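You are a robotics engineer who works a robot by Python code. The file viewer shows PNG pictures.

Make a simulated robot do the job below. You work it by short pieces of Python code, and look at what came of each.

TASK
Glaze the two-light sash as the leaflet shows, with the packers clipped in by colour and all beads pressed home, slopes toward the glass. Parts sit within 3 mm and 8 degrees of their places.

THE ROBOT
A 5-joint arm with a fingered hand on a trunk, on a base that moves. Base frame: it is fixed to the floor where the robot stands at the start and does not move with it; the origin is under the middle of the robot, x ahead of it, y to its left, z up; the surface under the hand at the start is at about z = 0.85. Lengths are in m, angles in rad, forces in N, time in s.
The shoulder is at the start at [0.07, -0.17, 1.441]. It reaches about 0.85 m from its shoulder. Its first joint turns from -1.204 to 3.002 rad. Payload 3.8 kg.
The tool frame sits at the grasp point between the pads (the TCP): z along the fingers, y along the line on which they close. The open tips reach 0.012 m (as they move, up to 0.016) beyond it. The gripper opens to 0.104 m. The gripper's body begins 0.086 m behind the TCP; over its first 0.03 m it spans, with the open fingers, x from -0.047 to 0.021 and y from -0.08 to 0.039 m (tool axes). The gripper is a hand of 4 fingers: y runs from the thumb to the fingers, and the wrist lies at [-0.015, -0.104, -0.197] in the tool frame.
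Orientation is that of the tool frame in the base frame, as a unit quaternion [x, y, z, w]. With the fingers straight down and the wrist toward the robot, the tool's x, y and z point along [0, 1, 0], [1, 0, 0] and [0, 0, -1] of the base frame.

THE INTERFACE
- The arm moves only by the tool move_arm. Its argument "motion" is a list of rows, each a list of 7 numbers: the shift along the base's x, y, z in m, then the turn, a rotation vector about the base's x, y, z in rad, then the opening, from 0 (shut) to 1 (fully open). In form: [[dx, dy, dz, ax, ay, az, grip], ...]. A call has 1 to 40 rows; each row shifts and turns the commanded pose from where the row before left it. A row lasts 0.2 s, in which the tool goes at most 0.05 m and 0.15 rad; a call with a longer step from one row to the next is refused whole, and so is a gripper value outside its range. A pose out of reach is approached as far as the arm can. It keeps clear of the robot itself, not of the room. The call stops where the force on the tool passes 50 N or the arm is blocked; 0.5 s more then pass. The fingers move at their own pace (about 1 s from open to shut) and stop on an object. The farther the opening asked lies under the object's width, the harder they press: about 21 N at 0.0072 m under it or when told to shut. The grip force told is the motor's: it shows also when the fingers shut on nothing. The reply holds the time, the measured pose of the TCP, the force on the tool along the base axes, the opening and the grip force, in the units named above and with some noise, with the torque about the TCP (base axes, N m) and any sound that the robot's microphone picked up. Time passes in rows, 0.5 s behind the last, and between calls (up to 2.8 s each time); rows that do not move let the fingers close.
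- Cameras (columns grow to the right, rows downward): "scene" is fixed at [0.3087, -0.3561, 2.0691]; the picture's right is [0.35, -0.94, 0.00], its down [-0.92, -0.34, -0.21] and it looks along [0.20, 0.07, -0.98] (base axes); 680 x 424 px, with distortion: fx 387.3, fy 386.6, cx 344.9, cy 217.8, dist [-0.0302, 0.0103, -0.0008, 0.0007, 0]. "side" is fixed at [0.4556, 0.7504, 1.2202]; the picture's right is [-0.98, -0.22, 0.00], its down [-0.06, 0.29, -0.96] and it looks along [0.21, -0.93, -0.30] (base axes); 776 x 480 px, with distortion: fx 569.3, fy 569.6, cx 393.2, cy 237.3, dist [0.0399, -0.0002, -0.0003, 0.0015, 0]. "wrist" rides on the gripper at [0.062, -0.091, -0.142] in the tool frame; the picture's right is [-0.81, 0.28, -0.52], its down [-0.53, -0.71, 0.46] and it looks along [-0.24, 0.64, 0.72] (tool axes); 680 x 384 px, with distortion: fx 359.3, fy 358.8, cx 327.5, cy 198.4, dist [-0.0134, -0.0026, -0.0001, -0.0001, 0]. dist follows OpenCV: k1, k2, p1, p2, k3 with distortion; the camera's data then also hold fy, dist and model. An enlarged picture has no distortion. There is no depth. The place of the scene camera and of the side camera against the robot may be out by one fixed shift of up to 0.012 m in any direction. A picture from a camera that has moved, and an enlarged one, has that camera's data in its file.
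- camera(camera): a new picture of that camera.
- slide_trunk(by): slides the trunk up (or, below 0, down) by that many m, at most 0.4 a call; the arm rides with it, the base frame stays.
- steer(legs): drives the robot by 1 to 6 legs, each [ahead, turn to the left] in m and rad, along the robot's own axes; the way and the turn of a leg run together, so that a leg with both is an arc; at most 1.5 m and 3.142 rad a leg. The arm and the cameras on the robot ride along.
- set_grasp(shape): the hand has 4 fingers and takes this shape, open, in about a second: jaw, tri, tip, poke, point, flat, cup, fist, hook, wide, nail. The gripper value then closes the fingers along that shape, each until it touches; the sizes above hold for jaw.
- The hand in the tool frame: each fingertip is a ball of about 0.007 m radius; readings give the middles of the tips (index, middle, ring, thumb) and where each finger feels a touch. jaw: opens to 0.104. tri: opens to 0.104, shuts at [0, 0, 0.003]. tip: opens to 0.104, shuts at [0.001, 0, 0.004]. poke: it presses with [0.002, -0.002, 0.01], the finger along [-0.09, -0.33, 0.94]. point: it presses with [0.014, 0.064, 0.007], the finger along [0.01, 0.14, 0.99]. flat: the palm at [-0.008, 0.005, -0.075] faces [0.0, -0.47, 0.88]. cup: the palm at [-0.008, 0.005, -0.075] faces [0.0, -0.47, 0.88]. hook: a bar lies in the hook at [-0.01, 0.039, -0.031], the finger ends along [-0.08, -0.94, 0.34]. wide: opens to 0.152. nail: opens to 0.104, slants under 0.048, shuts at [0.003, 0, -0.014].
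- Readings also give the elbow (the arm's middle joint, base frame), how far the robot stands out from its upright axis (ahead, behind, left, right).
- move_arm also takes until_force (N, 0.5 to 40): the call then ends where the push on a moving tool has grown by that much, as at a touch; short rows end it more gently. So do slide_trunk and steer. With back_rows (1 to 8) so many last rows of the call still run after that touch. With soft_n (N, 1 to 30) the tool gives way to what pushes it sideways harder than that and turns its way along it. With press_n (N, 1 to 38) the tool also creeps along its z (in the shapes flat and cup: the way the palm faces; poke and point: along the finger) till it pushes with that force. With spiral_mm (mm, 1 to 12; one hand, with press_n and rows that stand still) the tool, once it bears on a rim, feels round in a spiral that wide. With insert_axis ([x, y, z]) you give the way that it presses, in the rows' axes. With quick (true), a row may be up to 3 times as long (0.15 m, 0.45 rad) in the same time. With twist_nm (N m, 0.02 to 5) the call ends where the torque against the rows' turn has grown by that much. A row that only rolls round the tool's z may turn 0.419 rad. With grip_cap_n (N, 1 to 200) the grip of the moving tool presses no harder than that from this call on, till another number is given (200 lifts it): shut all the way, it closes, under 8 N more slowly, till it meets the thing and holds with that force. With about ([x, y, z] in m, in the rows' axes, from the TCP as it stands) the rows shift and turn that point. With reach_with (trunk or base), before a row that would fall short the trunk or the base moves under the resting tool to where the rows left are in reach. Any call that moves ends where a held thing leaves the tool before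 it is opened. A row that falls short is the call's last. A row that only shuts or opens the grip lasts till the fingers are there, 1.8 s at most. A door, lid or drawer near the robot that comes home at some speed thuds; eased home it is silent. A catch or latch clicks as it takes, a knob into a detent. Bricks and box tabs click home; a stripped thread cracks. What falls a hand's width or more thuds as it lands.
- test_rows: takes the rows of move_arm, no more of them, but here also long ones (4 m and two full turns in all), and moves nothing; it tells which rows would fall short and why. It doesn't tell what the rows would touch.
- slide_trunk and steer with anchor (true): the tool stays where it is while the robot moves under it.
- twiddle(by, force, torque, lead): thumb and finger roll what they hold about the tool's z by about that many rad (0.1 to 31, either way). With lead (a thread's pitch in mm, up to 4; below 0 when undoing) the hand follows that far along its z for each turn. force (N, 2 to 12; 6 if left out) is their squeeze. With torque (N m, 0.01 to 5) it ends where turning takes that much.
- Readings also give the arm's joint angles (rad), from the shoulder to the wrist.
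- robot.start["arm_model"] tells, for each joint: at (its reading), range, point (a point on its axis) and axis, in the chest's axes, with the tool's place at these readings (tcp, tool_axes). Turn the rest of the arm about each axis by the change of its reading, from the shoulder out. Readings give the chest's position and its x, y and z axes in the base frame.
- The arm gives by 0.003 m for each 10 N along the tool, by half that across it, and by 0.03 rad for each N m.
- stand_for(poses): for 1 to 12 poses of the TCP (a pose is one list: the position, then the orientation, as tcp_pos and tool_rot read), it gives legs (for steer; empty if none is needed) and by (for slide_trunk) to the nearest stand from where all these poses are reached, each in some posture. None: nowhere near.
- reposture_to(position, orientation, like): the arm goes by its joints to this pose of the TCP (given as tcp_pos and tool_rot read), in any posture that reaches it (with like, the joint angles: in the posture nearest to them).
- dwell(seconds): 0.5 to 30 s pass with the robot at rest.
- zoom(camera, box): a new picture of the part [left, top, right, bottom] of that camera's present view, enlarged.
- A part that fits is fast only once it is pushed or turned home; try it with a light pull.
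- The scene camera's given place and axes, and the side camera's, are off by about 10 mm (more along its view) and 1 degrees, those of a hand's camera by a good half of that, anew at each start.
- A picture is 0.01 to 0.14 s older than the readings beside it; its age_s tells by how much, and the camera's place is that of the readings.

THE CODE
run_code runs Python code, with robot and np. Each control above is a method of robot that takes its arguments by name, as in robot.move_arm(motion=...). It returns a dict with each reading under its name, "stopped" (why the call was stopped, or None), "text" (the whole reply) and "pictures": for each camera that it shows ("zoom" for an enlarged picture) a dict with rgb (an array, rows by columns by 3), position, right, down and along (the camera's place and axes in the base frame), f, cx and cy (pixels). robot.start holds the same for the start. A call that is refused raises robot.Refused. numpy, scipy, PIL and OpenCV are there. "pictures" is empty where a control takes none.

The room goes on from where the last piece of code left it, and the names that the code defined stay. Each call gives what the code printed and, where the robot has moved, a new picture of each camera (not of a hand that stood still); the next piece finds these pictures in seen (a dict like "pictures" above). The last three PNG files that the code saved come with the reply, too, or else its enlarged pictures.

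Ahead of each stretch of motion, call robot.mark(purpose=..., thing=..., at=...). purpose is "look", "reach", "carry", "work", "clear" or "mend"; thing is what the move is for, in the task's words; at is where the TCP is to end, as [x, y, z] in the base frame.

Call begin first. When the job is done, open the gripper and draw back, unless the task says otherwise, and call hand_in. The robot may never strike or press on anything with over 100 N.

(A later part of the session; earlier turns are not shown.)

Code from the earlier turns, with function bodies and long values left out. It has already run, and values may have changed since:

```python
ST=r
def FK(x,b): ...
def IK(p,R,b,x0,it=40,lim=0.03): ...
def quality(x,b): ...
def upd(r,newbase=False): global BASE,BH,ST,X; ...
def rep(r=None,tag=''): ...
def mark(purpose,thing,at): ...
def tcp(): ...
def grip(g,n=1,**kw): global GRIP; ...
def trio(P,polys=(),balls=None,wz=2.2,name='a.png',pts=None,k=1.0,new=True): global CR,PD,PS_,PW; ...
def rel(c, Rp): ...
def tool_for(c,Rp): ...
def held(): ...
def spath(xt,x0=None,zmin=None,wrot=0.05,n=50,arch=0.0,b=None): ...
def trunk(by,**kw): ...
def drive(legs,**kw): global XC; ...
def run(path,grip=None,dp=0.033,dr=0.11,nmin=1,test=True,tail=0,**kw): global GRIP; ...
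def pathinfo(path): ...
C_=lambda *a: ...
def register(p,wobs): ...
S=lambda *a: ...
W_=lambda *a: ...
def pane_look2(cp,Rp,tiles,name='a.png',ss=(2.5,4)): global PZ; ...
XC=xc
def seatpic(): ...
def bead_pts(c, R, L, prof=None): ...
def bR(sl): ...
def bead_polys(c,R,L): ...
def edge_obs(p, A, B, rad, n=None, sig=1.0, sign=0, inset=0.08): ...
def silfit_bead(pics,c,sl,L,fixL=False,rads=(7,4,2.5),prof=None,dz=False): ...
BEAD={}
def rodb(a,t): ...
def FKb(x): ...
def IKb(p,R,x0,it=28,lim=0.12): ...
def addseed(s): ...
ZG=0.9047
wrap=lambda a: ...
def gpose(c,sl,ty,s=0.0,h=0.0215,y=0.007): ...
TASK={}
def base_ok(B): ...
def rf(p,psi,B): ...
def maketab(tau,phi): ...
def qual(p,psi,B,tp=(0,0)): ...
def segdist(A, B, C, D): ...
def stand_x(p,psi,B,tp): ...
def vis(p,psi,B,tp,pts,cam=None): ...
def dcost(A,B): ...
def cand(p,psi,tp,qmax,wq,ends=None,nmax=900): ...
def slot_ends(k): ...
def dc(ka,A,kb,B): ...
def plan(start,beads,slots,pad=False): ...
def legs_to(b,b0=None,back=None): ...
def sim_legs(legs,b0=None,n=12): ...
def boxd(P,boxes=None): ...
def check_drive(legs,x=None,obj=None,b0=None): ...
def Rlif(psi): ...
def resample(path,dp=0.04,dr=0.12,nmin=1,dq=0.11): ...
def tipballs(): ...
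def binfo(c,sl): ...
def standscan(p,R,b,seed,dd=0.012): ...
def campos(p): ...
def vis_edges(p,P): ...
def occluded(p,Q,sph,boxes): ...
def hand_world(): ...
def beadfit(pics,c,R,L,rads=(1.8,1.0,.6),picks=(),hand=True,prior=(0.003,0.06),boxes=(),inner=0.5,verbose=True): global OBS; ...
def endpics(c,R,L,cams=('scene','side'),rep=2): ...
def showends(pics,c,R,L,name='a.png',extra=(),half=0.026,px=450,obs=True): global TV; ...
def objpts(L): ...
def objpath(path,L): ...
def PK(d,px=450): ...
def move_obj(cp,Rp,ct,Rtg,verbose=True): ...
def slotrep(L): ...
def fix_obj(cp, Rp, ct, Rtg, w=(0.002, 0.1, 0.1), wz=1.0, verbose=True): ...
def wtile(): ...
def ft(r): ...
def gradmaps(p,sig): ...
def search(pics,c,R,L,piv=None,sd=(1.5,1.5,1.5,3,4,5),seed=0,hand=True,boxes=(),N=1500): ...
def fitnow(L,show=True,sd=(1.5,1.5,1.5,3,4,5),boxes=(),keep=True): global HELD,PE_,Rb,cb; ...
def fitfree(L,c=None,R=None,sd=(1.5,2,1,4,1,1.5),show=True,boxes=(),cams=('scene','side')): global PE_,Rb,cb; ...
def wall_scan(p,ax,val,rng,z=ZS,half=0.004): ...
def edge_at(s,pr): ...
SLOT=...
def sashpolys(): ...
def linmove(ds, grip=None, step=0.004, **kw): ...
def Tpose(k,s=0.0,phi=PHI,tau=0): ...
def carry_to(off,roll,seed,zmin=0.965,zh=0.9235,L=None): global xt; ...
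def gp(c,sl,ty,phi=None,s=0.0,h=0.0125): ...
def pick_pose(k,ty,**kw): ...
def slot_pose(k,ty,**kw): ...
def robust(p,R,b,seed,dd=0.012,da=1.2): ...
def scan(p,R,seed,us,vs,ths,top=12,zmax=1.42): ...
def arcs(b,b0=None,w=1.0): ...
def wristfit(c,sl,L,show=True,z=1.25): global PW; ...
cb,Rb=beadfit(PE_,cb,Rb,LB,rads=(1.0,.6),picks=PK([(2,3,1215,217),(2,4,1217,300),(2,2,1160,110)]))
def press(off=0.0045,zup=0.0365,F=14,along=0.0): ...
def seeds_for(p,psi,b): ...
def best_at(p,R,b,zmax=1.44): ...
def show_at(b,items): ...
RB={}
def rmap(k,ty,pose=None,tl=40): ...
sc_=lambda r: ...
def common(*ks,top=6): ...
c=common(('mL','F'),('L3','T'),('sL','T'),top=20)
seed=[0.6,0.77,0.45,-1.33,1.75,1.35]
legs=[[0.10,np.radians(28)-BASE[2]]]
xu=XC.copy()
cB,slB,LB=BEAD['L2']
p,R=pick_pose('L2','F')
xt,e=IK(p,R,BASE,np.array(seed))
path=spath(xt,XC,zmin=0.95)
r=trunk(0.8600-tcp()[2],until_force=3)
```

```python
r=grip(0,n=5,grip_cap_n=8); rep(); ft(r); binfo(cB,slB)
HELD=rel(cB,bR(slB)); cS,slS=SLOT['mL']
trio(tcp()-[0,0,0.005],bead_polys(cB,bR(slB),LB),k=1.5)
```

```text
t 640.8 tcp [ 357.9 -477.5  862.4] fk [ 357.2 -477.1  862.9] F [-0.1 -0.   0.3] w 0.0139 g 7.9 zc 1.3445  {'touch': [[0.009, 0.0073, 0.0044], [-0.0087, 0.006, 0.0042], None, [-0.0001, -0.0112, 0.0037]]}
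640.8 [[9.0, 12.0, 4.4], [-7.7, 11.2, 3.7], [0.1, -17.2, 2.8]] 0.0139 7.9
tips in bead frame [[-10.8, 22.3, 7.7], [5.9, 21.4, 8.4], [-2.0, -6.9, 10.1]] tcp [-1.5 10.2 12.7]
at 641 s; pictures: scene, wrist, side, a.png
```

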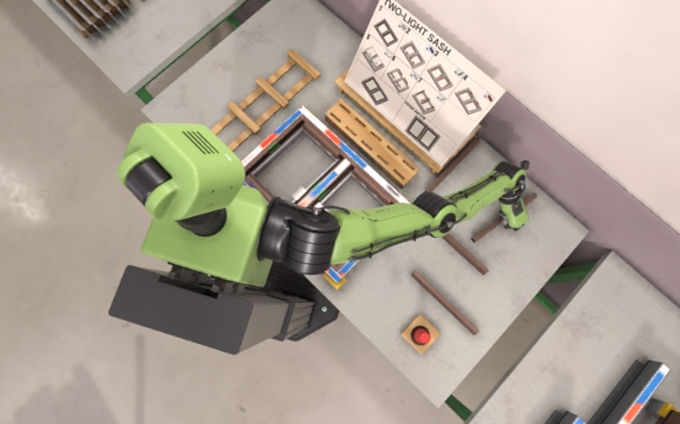

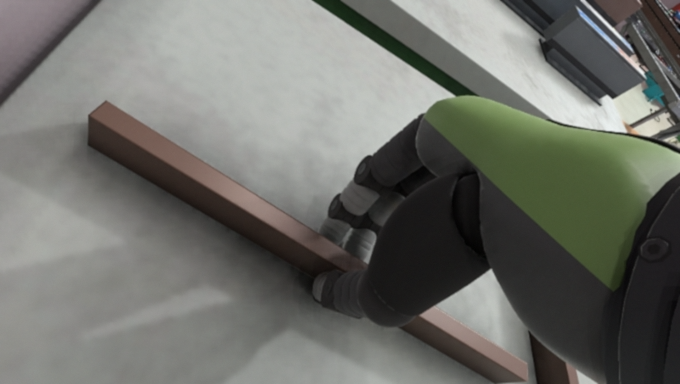

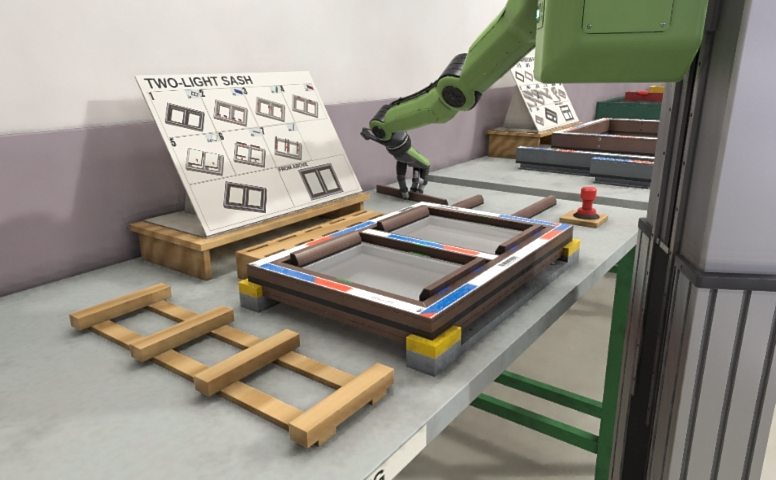

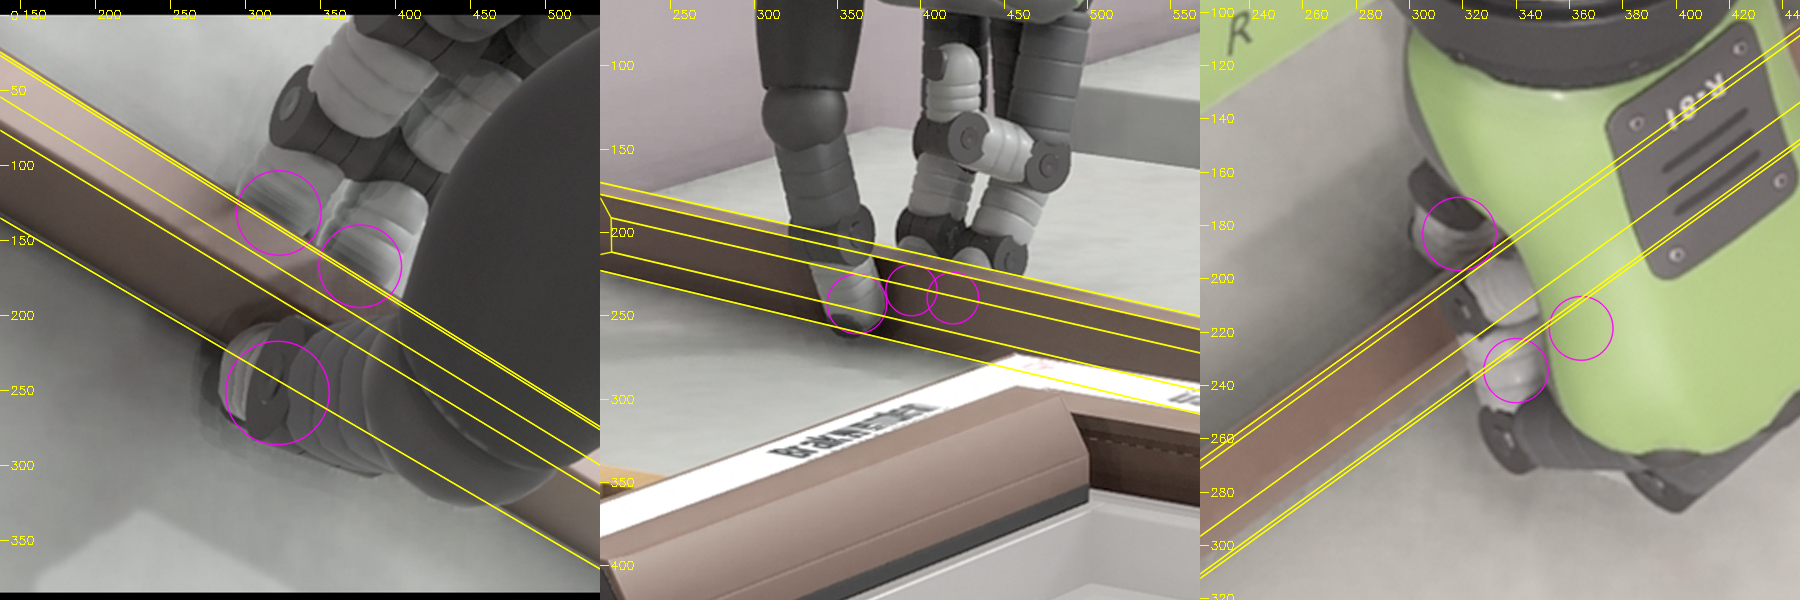

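```python
HELD=rel(cB+bR(slB)@[0,-0.001,0],bR(slB))
for b in c:
    B=np.array([b],float); print([float(a) for a in b],vis(*TASK['mL','F'],B,(0,0),slot_ends('mL')).ravel().round(2),vis(*TASK['sL','T'],B,(0,0),slot_ends('sL')).ravel().round(2),RB['mL','F'][b][0].round(2),RB['L3','T'][b][0].round(2),RB['sL','T'][b][0].round(2))
bT=[-0.535,-0.085,65.5]; pT,RT=tool_for(cS+bR(slS)@[0,-0.002,0.03],bR(slS)); xt=standscan(pT,RT,bT,RB['mL','F'][c[0]][0])
x0=XC.copy(); x0[5]=1.47
path=spath(xt,x0,zmin=0.985); print(pathinfo(path),objpath(path,LB)); print(np.array([np.r_[FK(x,BASE)[0],np.degrees(np.arccos(-FK(x,BASE)[1][2,2]))] for x in path[::5]]).round(3))
check_drive(legs_to(bT),path[-1],obj=objpts(LB))
```

```text
[-0.525, -0.075, 65.0] [0.01 0.04] [0.01 0.03] [-1.01  1.54  1.74  0.08  1.17  1.4 ] [-0.78  1.02  0.43  0.39  1.9   1.37] [-0.8   2.01  1.88 -0.01  1.69  1.26]
[-0.55, -0.125, 70.0] [0.02 0.01] [0.01 0.05] [-0.98  1.56  1.66  0.12  1.27  1.39] [-0.81  1.01  0.46  0.33  1.98  1.37] [-0.8   2.02  1.73  0.08  1.76  1.25]
[-0.55, -0.1, 70.0] [0.01 0.02] [-0.01  0.04] [-1.    1.49  1.62  0.15  1.2   1.41] [-0.82  1.02  0.35  0.44  1.99  1.35] [-0.83  1.93  1.74  0.06  1.67  1.28]
[-0.575, -0.2, 80.0] [0.04 0.01] [0.   0.05] [-0.96  1.51  1.49  0.18  1.36  1.4 ] [-0.84  0.97  0.4   0.31  2.1   1.37] [-0.85  1.94  1.5   0.19  1.81  1.26]
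[-0.55, -0.15, 70.0] [0.04 0.02] [-0.    0.06] [-0.97  1.63  1.68  0.09  1.34  1.38] [-0.82  1.02  0.56  0.23  1.99  1.38] [-0.78  2.11  1.71  0.12  1.85  1.22]
[-0.525, -0.05, 60.0] [-0.    0.01] [0.01 0.04] [-1.    1.61  1.77  0.09  1.18  1.39] [-0.84  1.1   0.53  0.37  1.93  1.35] [-0.75  2.1   1.92  0.02  1.71  1.23]
[-0.575, -0.225, 80.0] [0.05 0.01] [-0.    0.07] [-0.96  1.58  1.51  0.16  1.43  1.38] [-0.86  0.98  0.52  0.2   2.12  1.38] [-0.83  2.02  1.46  0.23  1.89  1.23]
[-0.55, -0.05, 60.0] [-0.  0.] [0.   0.04] [-1.    1.64  1.7   0.17  1.21  1.38] [-0.91  1.18  0.52  0.41  2.03  1.31] [-0.75  2.1   1.83  0.11  1.71  1.23]
[-0.535 -0.085 65.5  ] [-1.    1.56  1.72  0.09  1.21  1.41] [(1.413, 0.6), (1.415, 0.6), (1.41, 0.6), (1.42, 0.6), (1.406, 0.7)]
{'zmin': 0.985, 'zmax': 1.004, 'end': [199.4, -288.2, 1004.4], 'clear': 0.082, 'tilt': 11.6, 'jump': 0.097} [0.968 0.038]
[[ 0.358 -0.477  0.989  1.611]
 [ 0.35  -0.453  0.991  4.596]
 [ 0.331 -0.433  0.987  8.492]
 [ 0.31  -0.416  0.985 10.908]
 [ 0.291 -0.398  0.986 11.616]
 [ 0.273 -0.378  0.989 10.174]
 [ 0.256 -0.359  0.992  6.753]
 [ 0.24  -0.341  0.994  2.341]
 [ 0.227 -0.325  0.998  1.586]
 [ 0.214 -0.307  1.002  3.315]]
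legs [[0.0, -20.242], [-0.245, 0.0], [0.0, 57.62]] end [-0.535 -0.085] 65.5 arm 0.126 base 0.054 obj 0.063 umax 0.307 tcp [  -0.8   25.  1004.4]
at 641 s; pictures: none, as the robot has not moved
```

```python
mark('carry','long bead',pT-[0,0,0.017])
trunk(1.47-X[5]); rep(); ft(ST)
path=spath(xt,XC,zmin=0.985); print(pathinfo(path),objpath(path,LB),len(resample(path,0.033,0.085,1)))
fitnow(LB,sd=(1.5,1.5,1.5,4,2,2))
```

```text
t 642.8 tcp [ 357.  -477.2  985.9] fk [ 356.5 -476.9  986.3] F [ 0.7 -0.  -0.5] w 0.0136 g 8.1 zc 1.4702  {'touch': [[0.0094, 0.0058, 0.0049], [-0.0079, 0.0056, 0.0041], None, [-0.001, -0.0108, 0.003]]}
642.8 [[9.0, 12.0, 4.4], [-7.7, 11.2, 3.7], [0.4, -16.8, 3.7]] 0.0136 8.1
{'zmin': 0.985, 'zmax': 1.004, 'end': [199.5, -288.3, 1004.4], 'clear': 0.083, 'tilt': 11.7, 'jump': 0.088} [0.961 0.03 ] 34
search 0.91 [ 0.1 -1.6  0.7] [-1.6  0.5 -0.6]
fit n 526 med 0.08 c [ 358.3 -464.1  974.6] shift [ 0.4 -0.2  0.1] turn(bead axes) [ 0.14 -0.01 -0.05]
roll,pitch,yaw [ -0.93  -2.06 168.4 ] back foot ends (along,off wall,up) [[483.4, -505.8, 71.0], [231.7, -454.1, 68.8]] centre [ 357.6 -479.9   69.9]
at 643 s; pictures: scene, wrist, side, a.png
```

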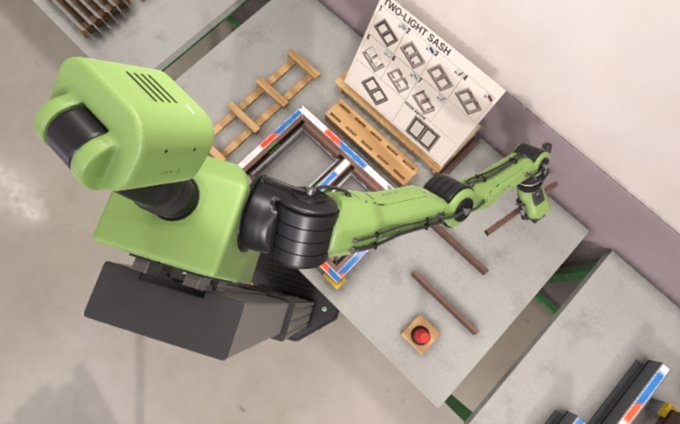

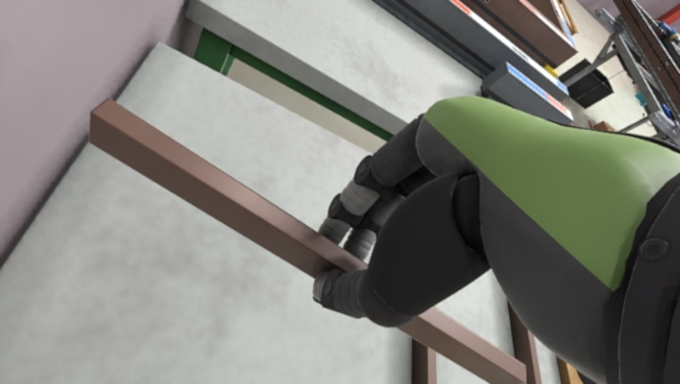

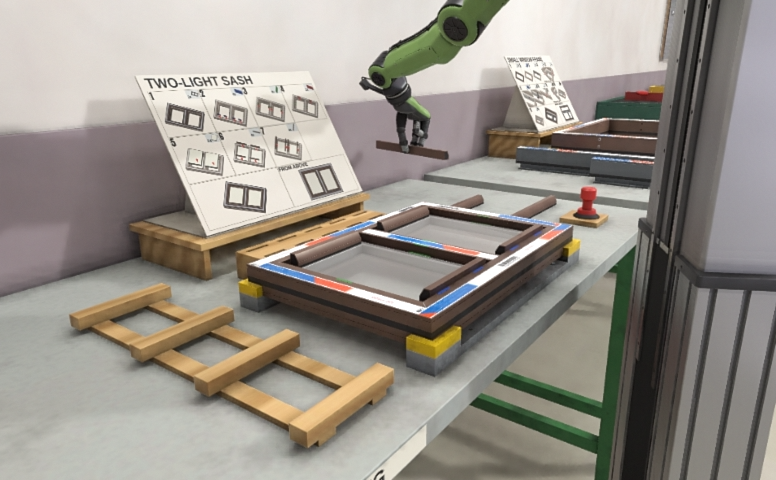

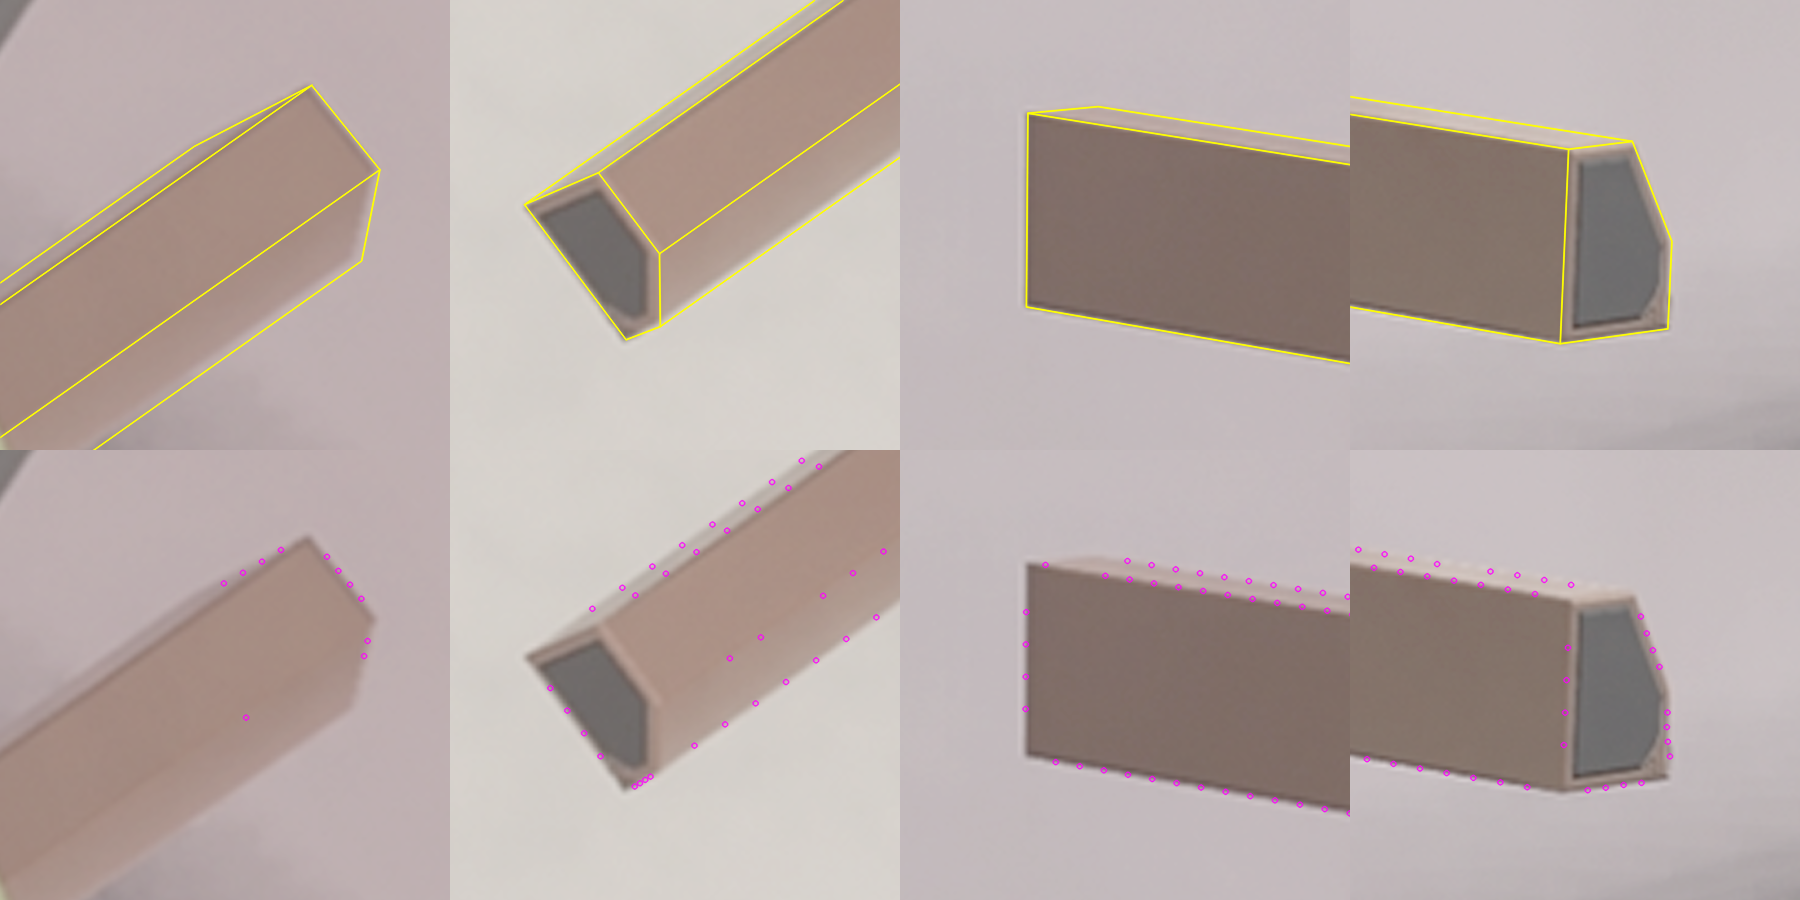

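```python
pT,RT=tool_for(cS+bR(slS)@[0,-0.002,0.03],bR(slS)); xt=standscan(pT,RT,bT,xt)
path=spath(xt,XC,zmin=0.985); print(pathinfo(path),objpath(path,LB))
run(path,dr=0.085); rep(); ft(ST)
legs=legs_to(bT); check_drive(legs,obj=objpts(LB)); drive(legs); ft(ST)
fitnow(LB,sd=(1.5,1.5,1.5,4,2,3))
```

```text
[-0.535 -0.085 65.5  ] [-0.98  1.54  1.72  0.1   1.17  1.41] [(1.412, 0.7), (1.415, 0.7), (1.409, 0.7), (1.419, 0.6), (1.404, 0.7)]
{'zmin': 0.985, 'zmax': 1.004, 'end': [200.6, -287.3, 1004.5], 'clear': 0.083, 'tilt': 11.9, 'jump': 0.084} [0.962 0.028]
   band -1.5..3.5 mm
 t 649.9 tcp [ 199.1 -288.3 1005.4] fk [ 198.9 -287.9 1005.6] F [-0.2  0.5 -0.5] w 0.0136 g 8.1 zc 1.4718  {'touch': [[0.0103, 0.0067, 0.0041], [-0.0091, 0.0055, 0.0032], None, [0.0012, -0.0103, 0.0033]]}
649.9 [[9.0, 12.0, 4.4], [-9.1, 11.2, 3.2], [0.4, -16.8, 3.7]] 0.0136 8.1
legs [[0.0, -20.267], [-0.246, 0.0], [0.0, 57.645]] end [-0.535 -0.085] 65.5 arm 0.126 base 0.054 obj 0.064 umax 0.306 tcp [  -1.    25.8 1005. ]
base [-0.5383 -0.0842] 66.18
 t 655.4 tcp [  -5.5   32.  1005.7] fk [  -5.8   32.2 1006. ] F [ 0.6  0.7 -1.1] w 0.0141 g 8.6 zc 1.4723  {'touch': [[0.0086, 0.0067, 0.0038], [-0.0082, 0.006, 0.004], None, [0.0011, -0.0102, 0.0029]]}
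655.4 [[8.9, 11.6, 4.2], [-9.2, 11.5, 4.1], [0.4, -16.8, 3.7]] 0.0141 8.6
search 0.848 [-0.5  2.8 -0.2] [-0.9 -0.4 -0.7]
fit n 351 med 0.08 c [ -4.7  21.9 993.8] shift [ 0.3 -0.  -0.3] turn(bead axes) [ 0.9   0.07 -0.08]
roll,pitch,yaw [-0.21 -0.07 -0.09] back foot ends (along,off wall,up) [[-133.9, 6.3, 88.9], [123.1, 6.0, 89.2]] centre [-5.4  6.1 89.1]
at 655 s; pictures: scene, wrist, side, a.png
```

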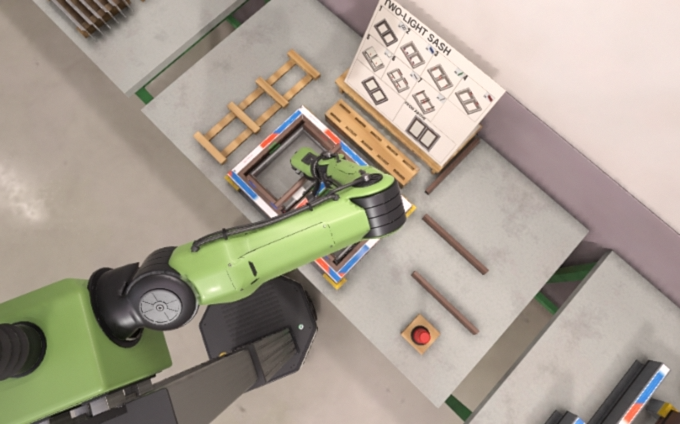

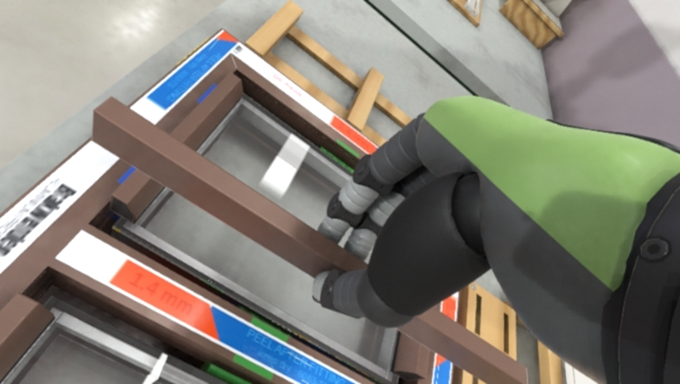

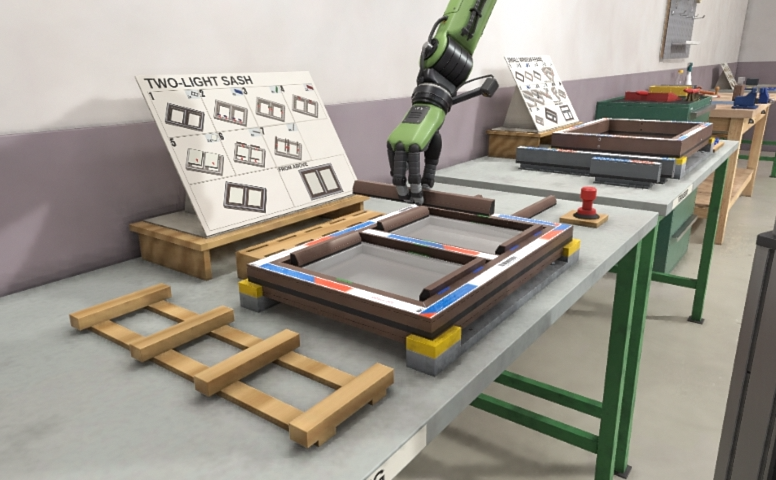

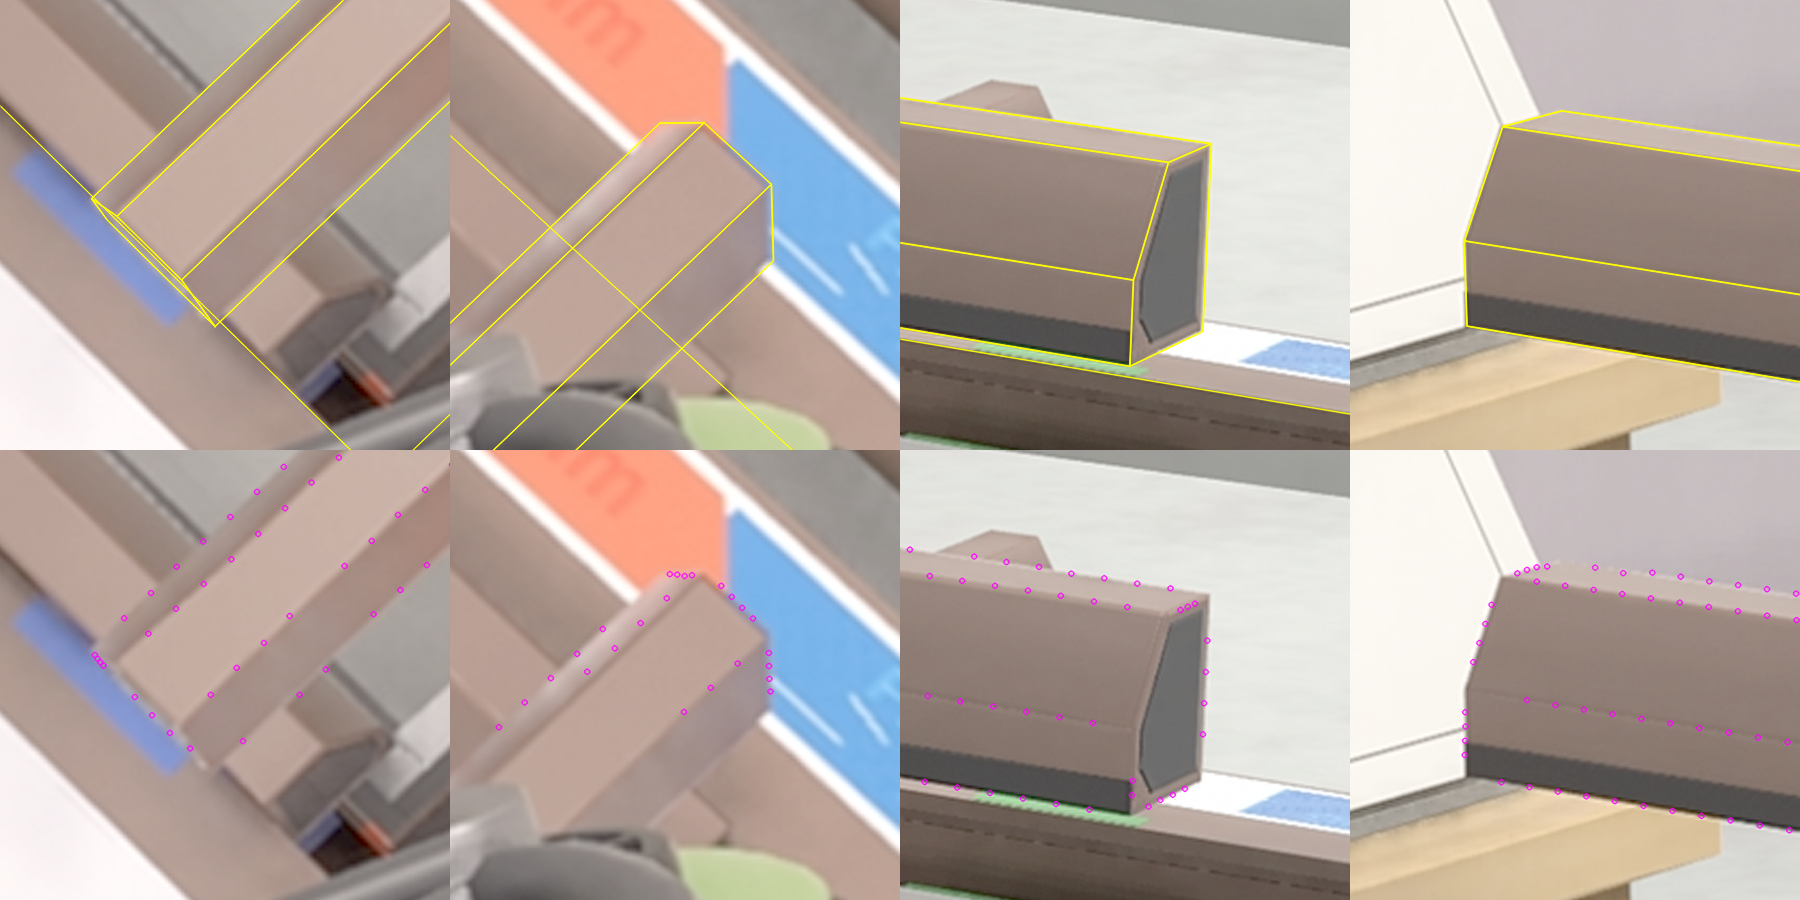

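```python
path=fix_obj(cb,Rb,cS+bR(slS)@[0,-0.0018,0.089],bR(slS),w=(0.03,0.1,0.1),wz=0.05)
run(path,nmin=2); rep()
trunk(ZG+0.027-held()[0][2]); rep()
fitnow(LB,sd=(1,1,1,2,.7,1))
```

```text
q [-0.99  1.52  1.69  0.14  1.16] err [ 0.   0.  -3.6] rot err [-0.03  0.    0.  ] tcp move [ 5.4 -8.  -3.6] zmin 990.1
 t 656.3 tcp [   0.4   24.2 1002.7] fk [  -0.8   23.7 1002.9] F [ 0.  -0.3 -1.7] w 0.0141 g 7.8 zc 1.4731  {'touch': [[0.0094, 0.0071, 0.0049], [-0.008, 0.0054, 0.0044], None, [0.0007, -0.0107, 0.0034]]}
 t 657.5 tcp [ -1.2  24.6 943.3] fk [ -0.7  24.1 943.7] F [ 0.1 -0.4 -0.6] w 0.0141 g 8.0 zc 1.4135  {'touch': [[0.0083, 0.0072, 0.0044], [-0.008, 0.006, 0.0034], None, [0.0013, -0.0107, 0.003]]}
search 0.807 [ 0.9 -0.1 -0.1] [-0.2  0.   0.2]
fit n 333 med 0.06 c [  1.2  14.1 930.9] shift [ 0.2 -0.1 -0.4] turn(bead axes) [ 0.9   0.06 -0.05]
roll,pitch,yaw [ 0.67 -0.05 -0.08] back foot ends (along,off wall,up) [[-128.0, -1.6, 26.1], [129.0, -1.9, 26.3]] centre [ 0.5 -1.7 26.2]
at 658 s; pictures: scene, wrist, side, a.png
```

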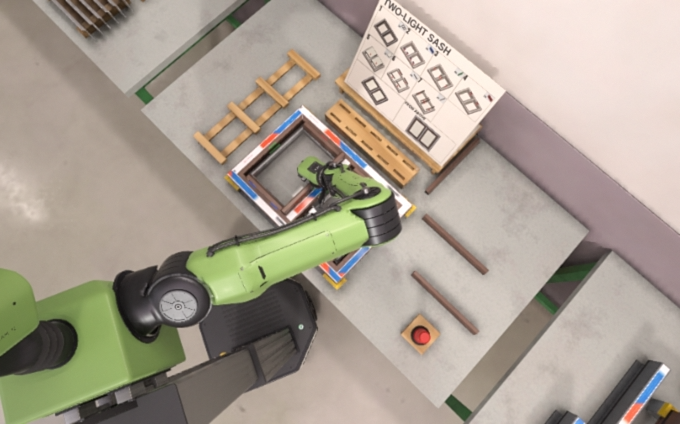

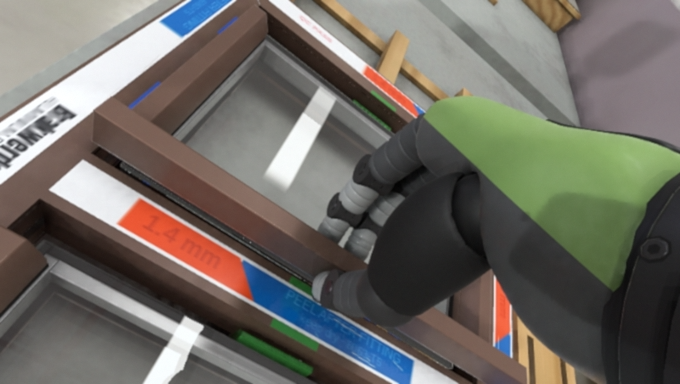

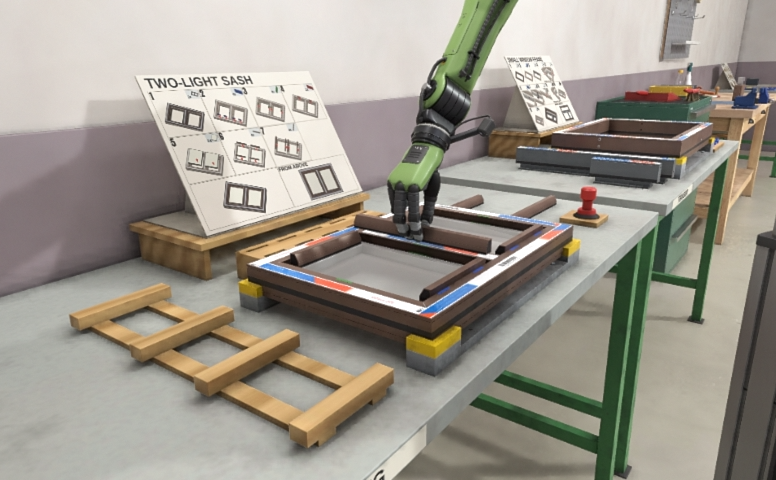

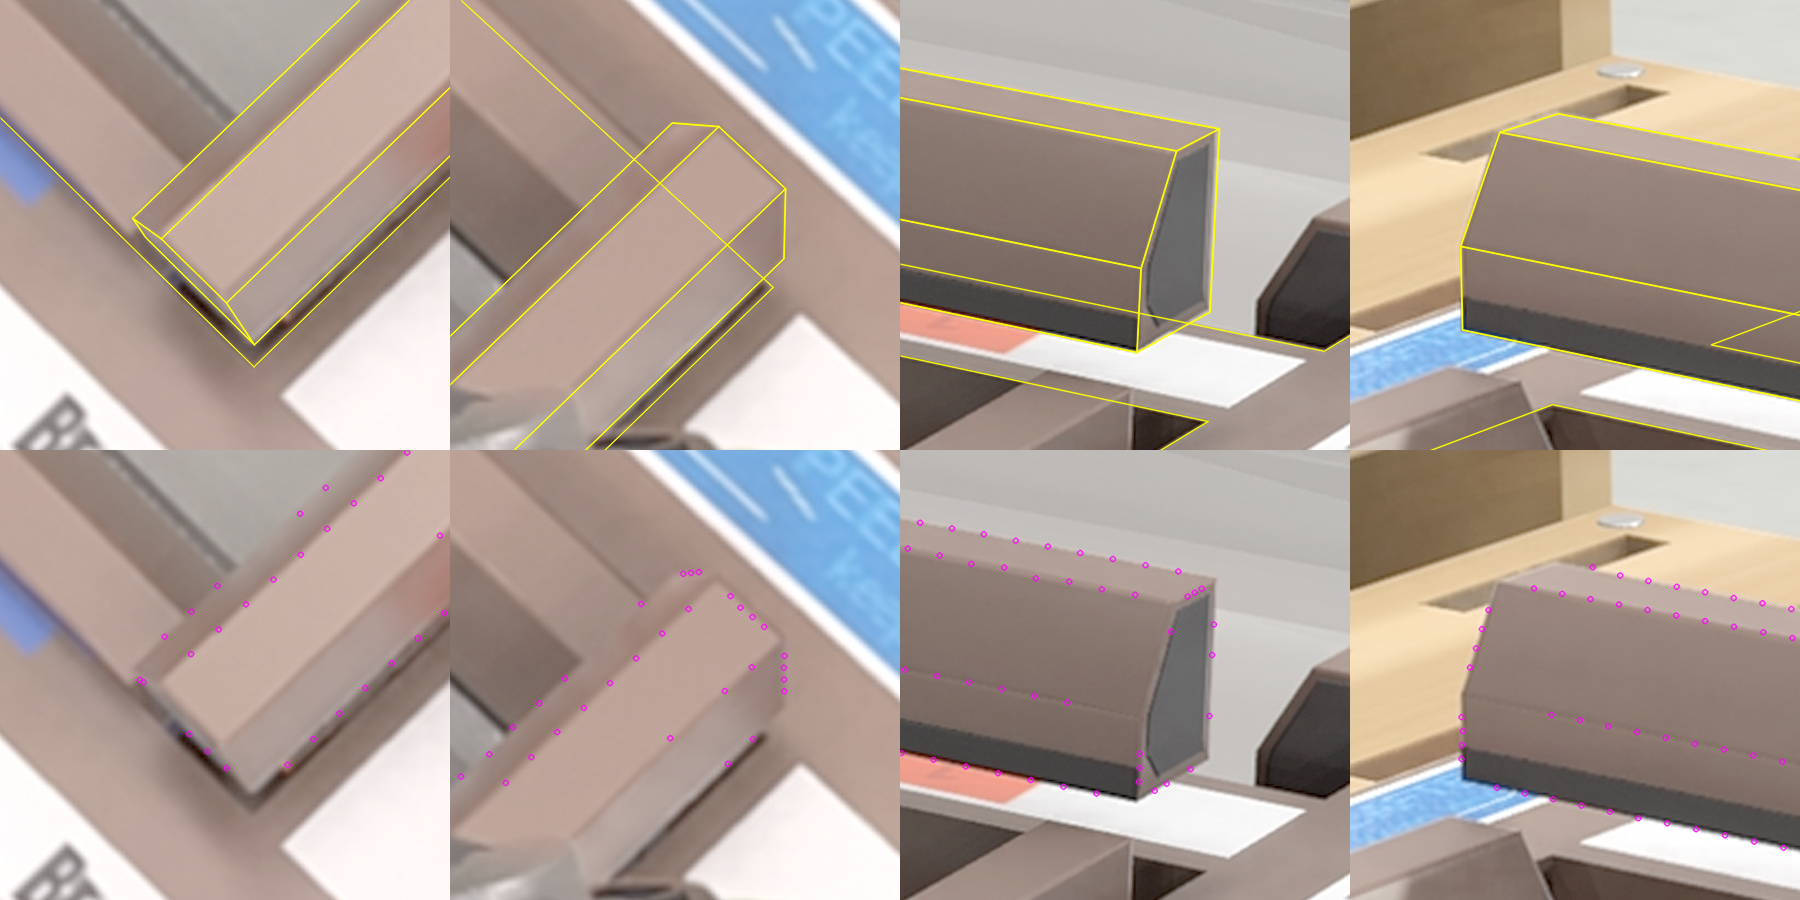

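```python
trunk(-0.0092); rep()
linmove([bR(slS)@np.array([-0.0005,0.0029,0])],step=0.003); rep(); ft(ST)
fitnow(LB,sd=(1,1,1,2,.5,.7)); binfo(cb,slS)
```

```text
t 658.2 tcp [ -0.4  24.  934.6] fk [ -0.6  24.  934.5] F [-0.3  0.5 -1.1] w 0.0141 g 8.2 zc 1.4044  {'touch': [[0.0096, 0.0069, 0.0044], [-0.0083, 0.0067, 0.0035], None, [0.0007, -0.0107, 0.0023]]}
lean change [-0.4 -0.8  0.5]
 t 658.9 tcp [ -1.6  26.9 934.7] fk [ -1.   26.9 934.7] F [-0.5  0.9 -1.4] w 0.0141 g 7.8 zc 1.4046  {'touch': [[0.0091, 0.0066, 0.0036], [-0.0081, 0.0057, 0.0041], None, [0.0009, -0.0108, 0.0037]]}
658.9 [[8.9, 11.6, 4.2], [-9.2, 11.5, 4.1], [0.4, -16.8, 3.7]] 0.0141 7.8
search 0.688 [-0.9 -0.2  0.2] [ 1.4 -0.   0.3]
fit n 292 med 0.09 c [  0.2  16.3 921.9] shift [ 0.1 -0.6 -0.1] turn(bead axes) [-0.91  0.07  0.08]
roll,pitch,yaw [ 1.73 -0.84 -0.15] back foot ends (along,off wall,up) [[-128.9, 0.8, 15.4], [128.0, 0.1, 19.1]] centre [-0.5  0.5 17.2]
tips in bead frame [[-10.7, 22.1, 8.4], [7.4, 22.2, 8.9], [-2.0, -6.2, 9.0]] tcp [-1.5 10.6 12.8]
at 659 s; pictures: scene, wrist, side, a.png
```

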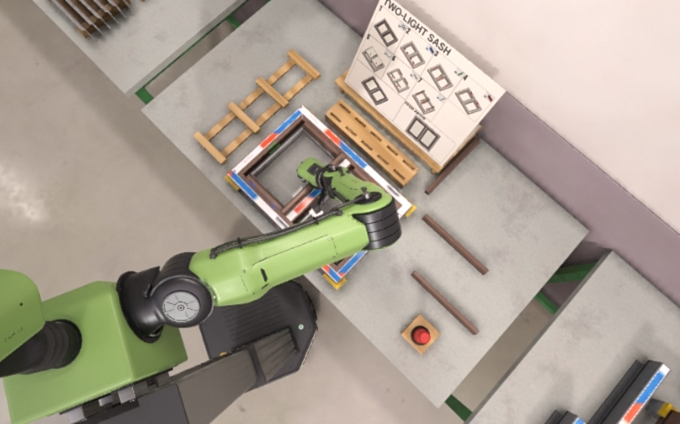

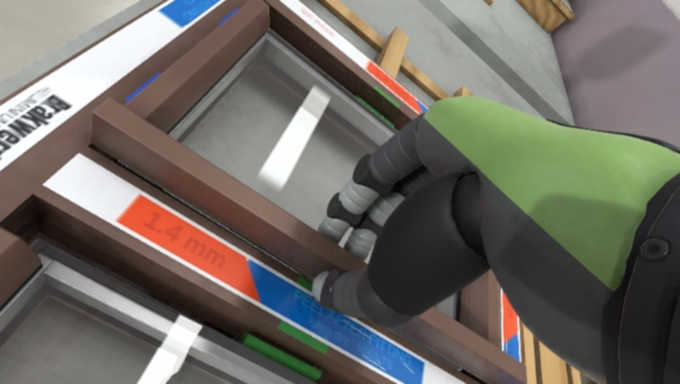

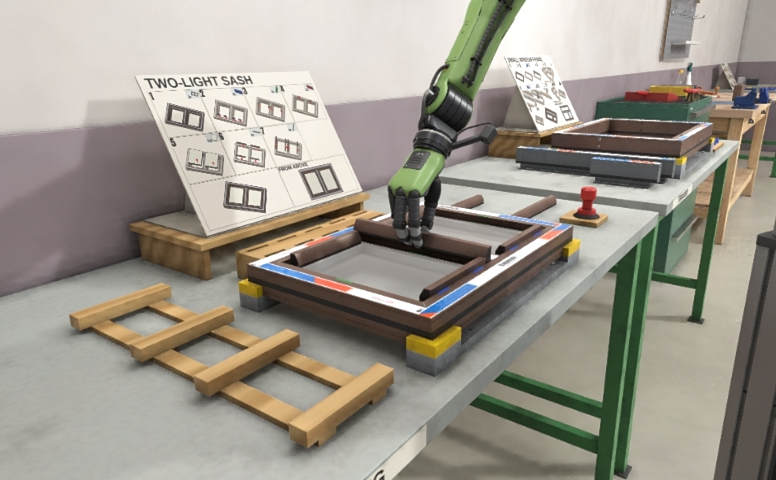

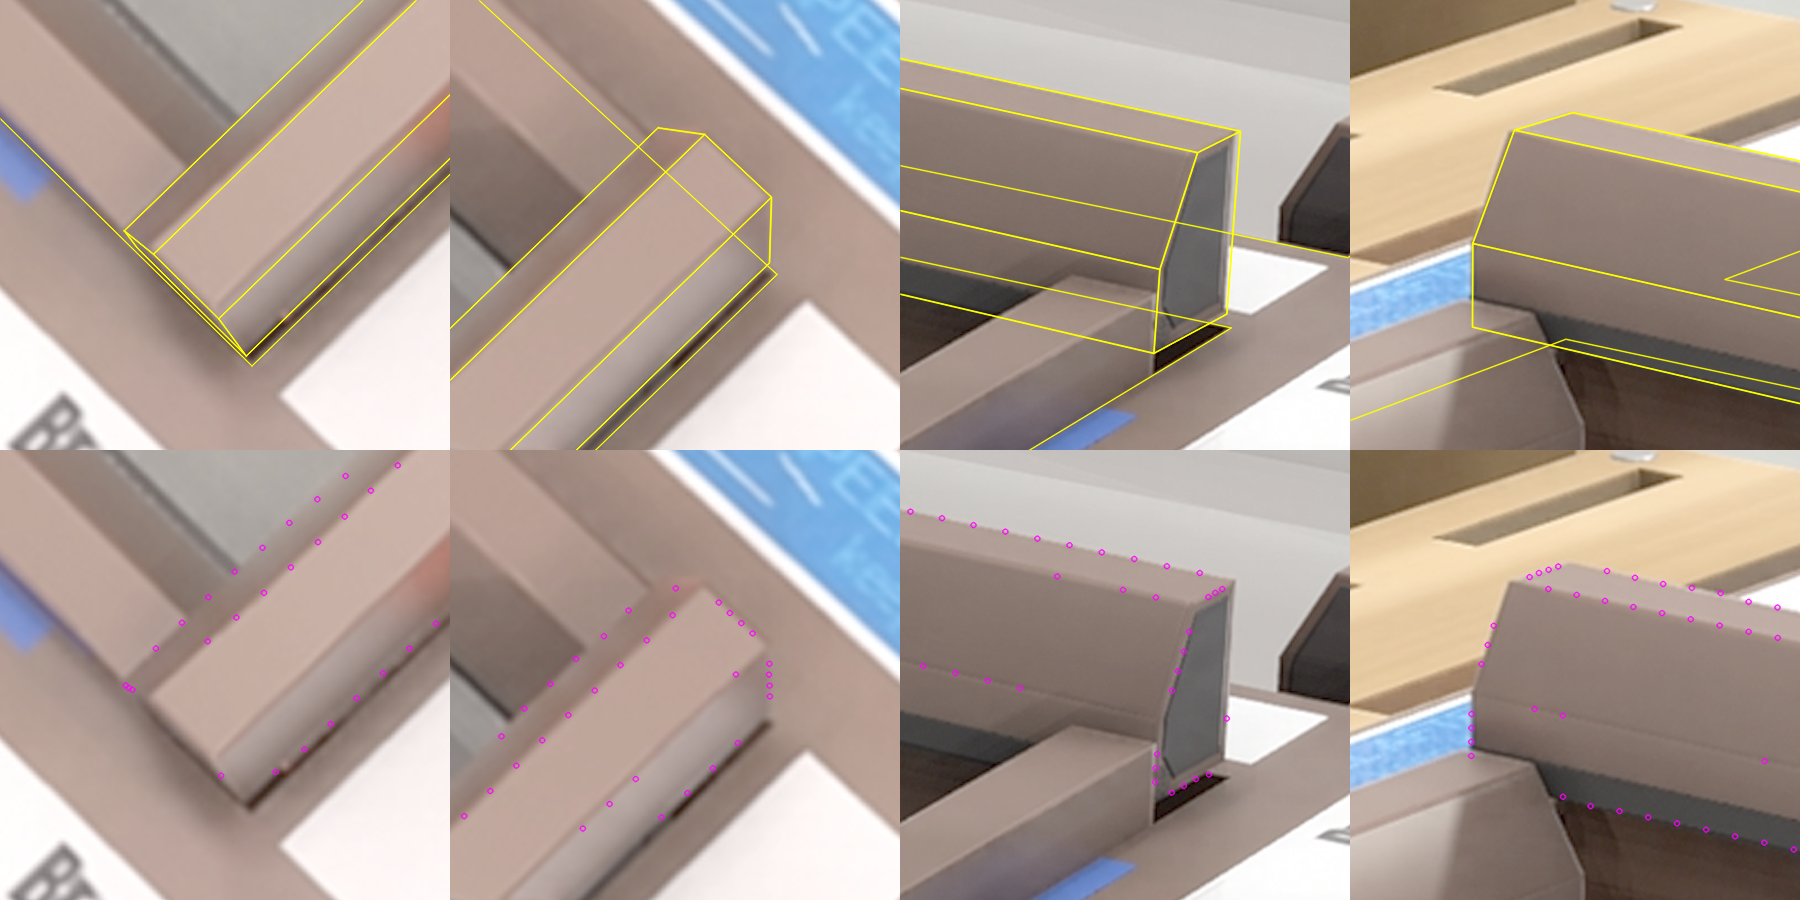

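```python
r=trunk(-0.008,until_force=2.5); rep(); ft(r)
fitnow(LB,sd=(.7,.7,1,2,.5,.4)); binfo(cb,slS)
```

```text
t 660.0 tcp [ -1.2  27.5 930.5] fk [ -1.5  26.8 930. ] F [ 0.1 -0.5 -0.3] w 0.015 g 7.8 zc 1.4 the force on the tool changed by as much as was asked; the commanded pose is now the measured one {'touch': [[0.0096, 0.0071, 0.0039], [-0.0078, 0.0062, 0.0033], None, [0.0007, -0.0122, 0.003]]}
660.0 [[9.5, 11.8, 3.2], [-9.2, 11.5, 4.1], [1.0, -17.1, 2.5]] 0.015 7.8
search 0.647 [ 0.3 -0.1  0.3] [-3.1  0.4  0.1]
fit n 275 med 0.08 c [  0.3  16.3 918.2] shift [-0.1  0.6 -0.2] turn(bead axes) [ 1.49  0.03 -0.01]
roll,pitch,yaw [ 0.1  -0.3  -0.06] back foot ends (along,off wall,up) [[-128.9, 0.6, 12.8], [128.1, 0.4, 14.2]] centre [-0.4  0.5 13.5]
tips in bead frame [[-11.0, 22.9, 9.0], [7.7, 22.7, 8.4], [-2.2, -6.0, 9.7]] tcp [-1.6 10.8 12. ]
at 660 s; pictures: scene, wrist, side, a.png
```

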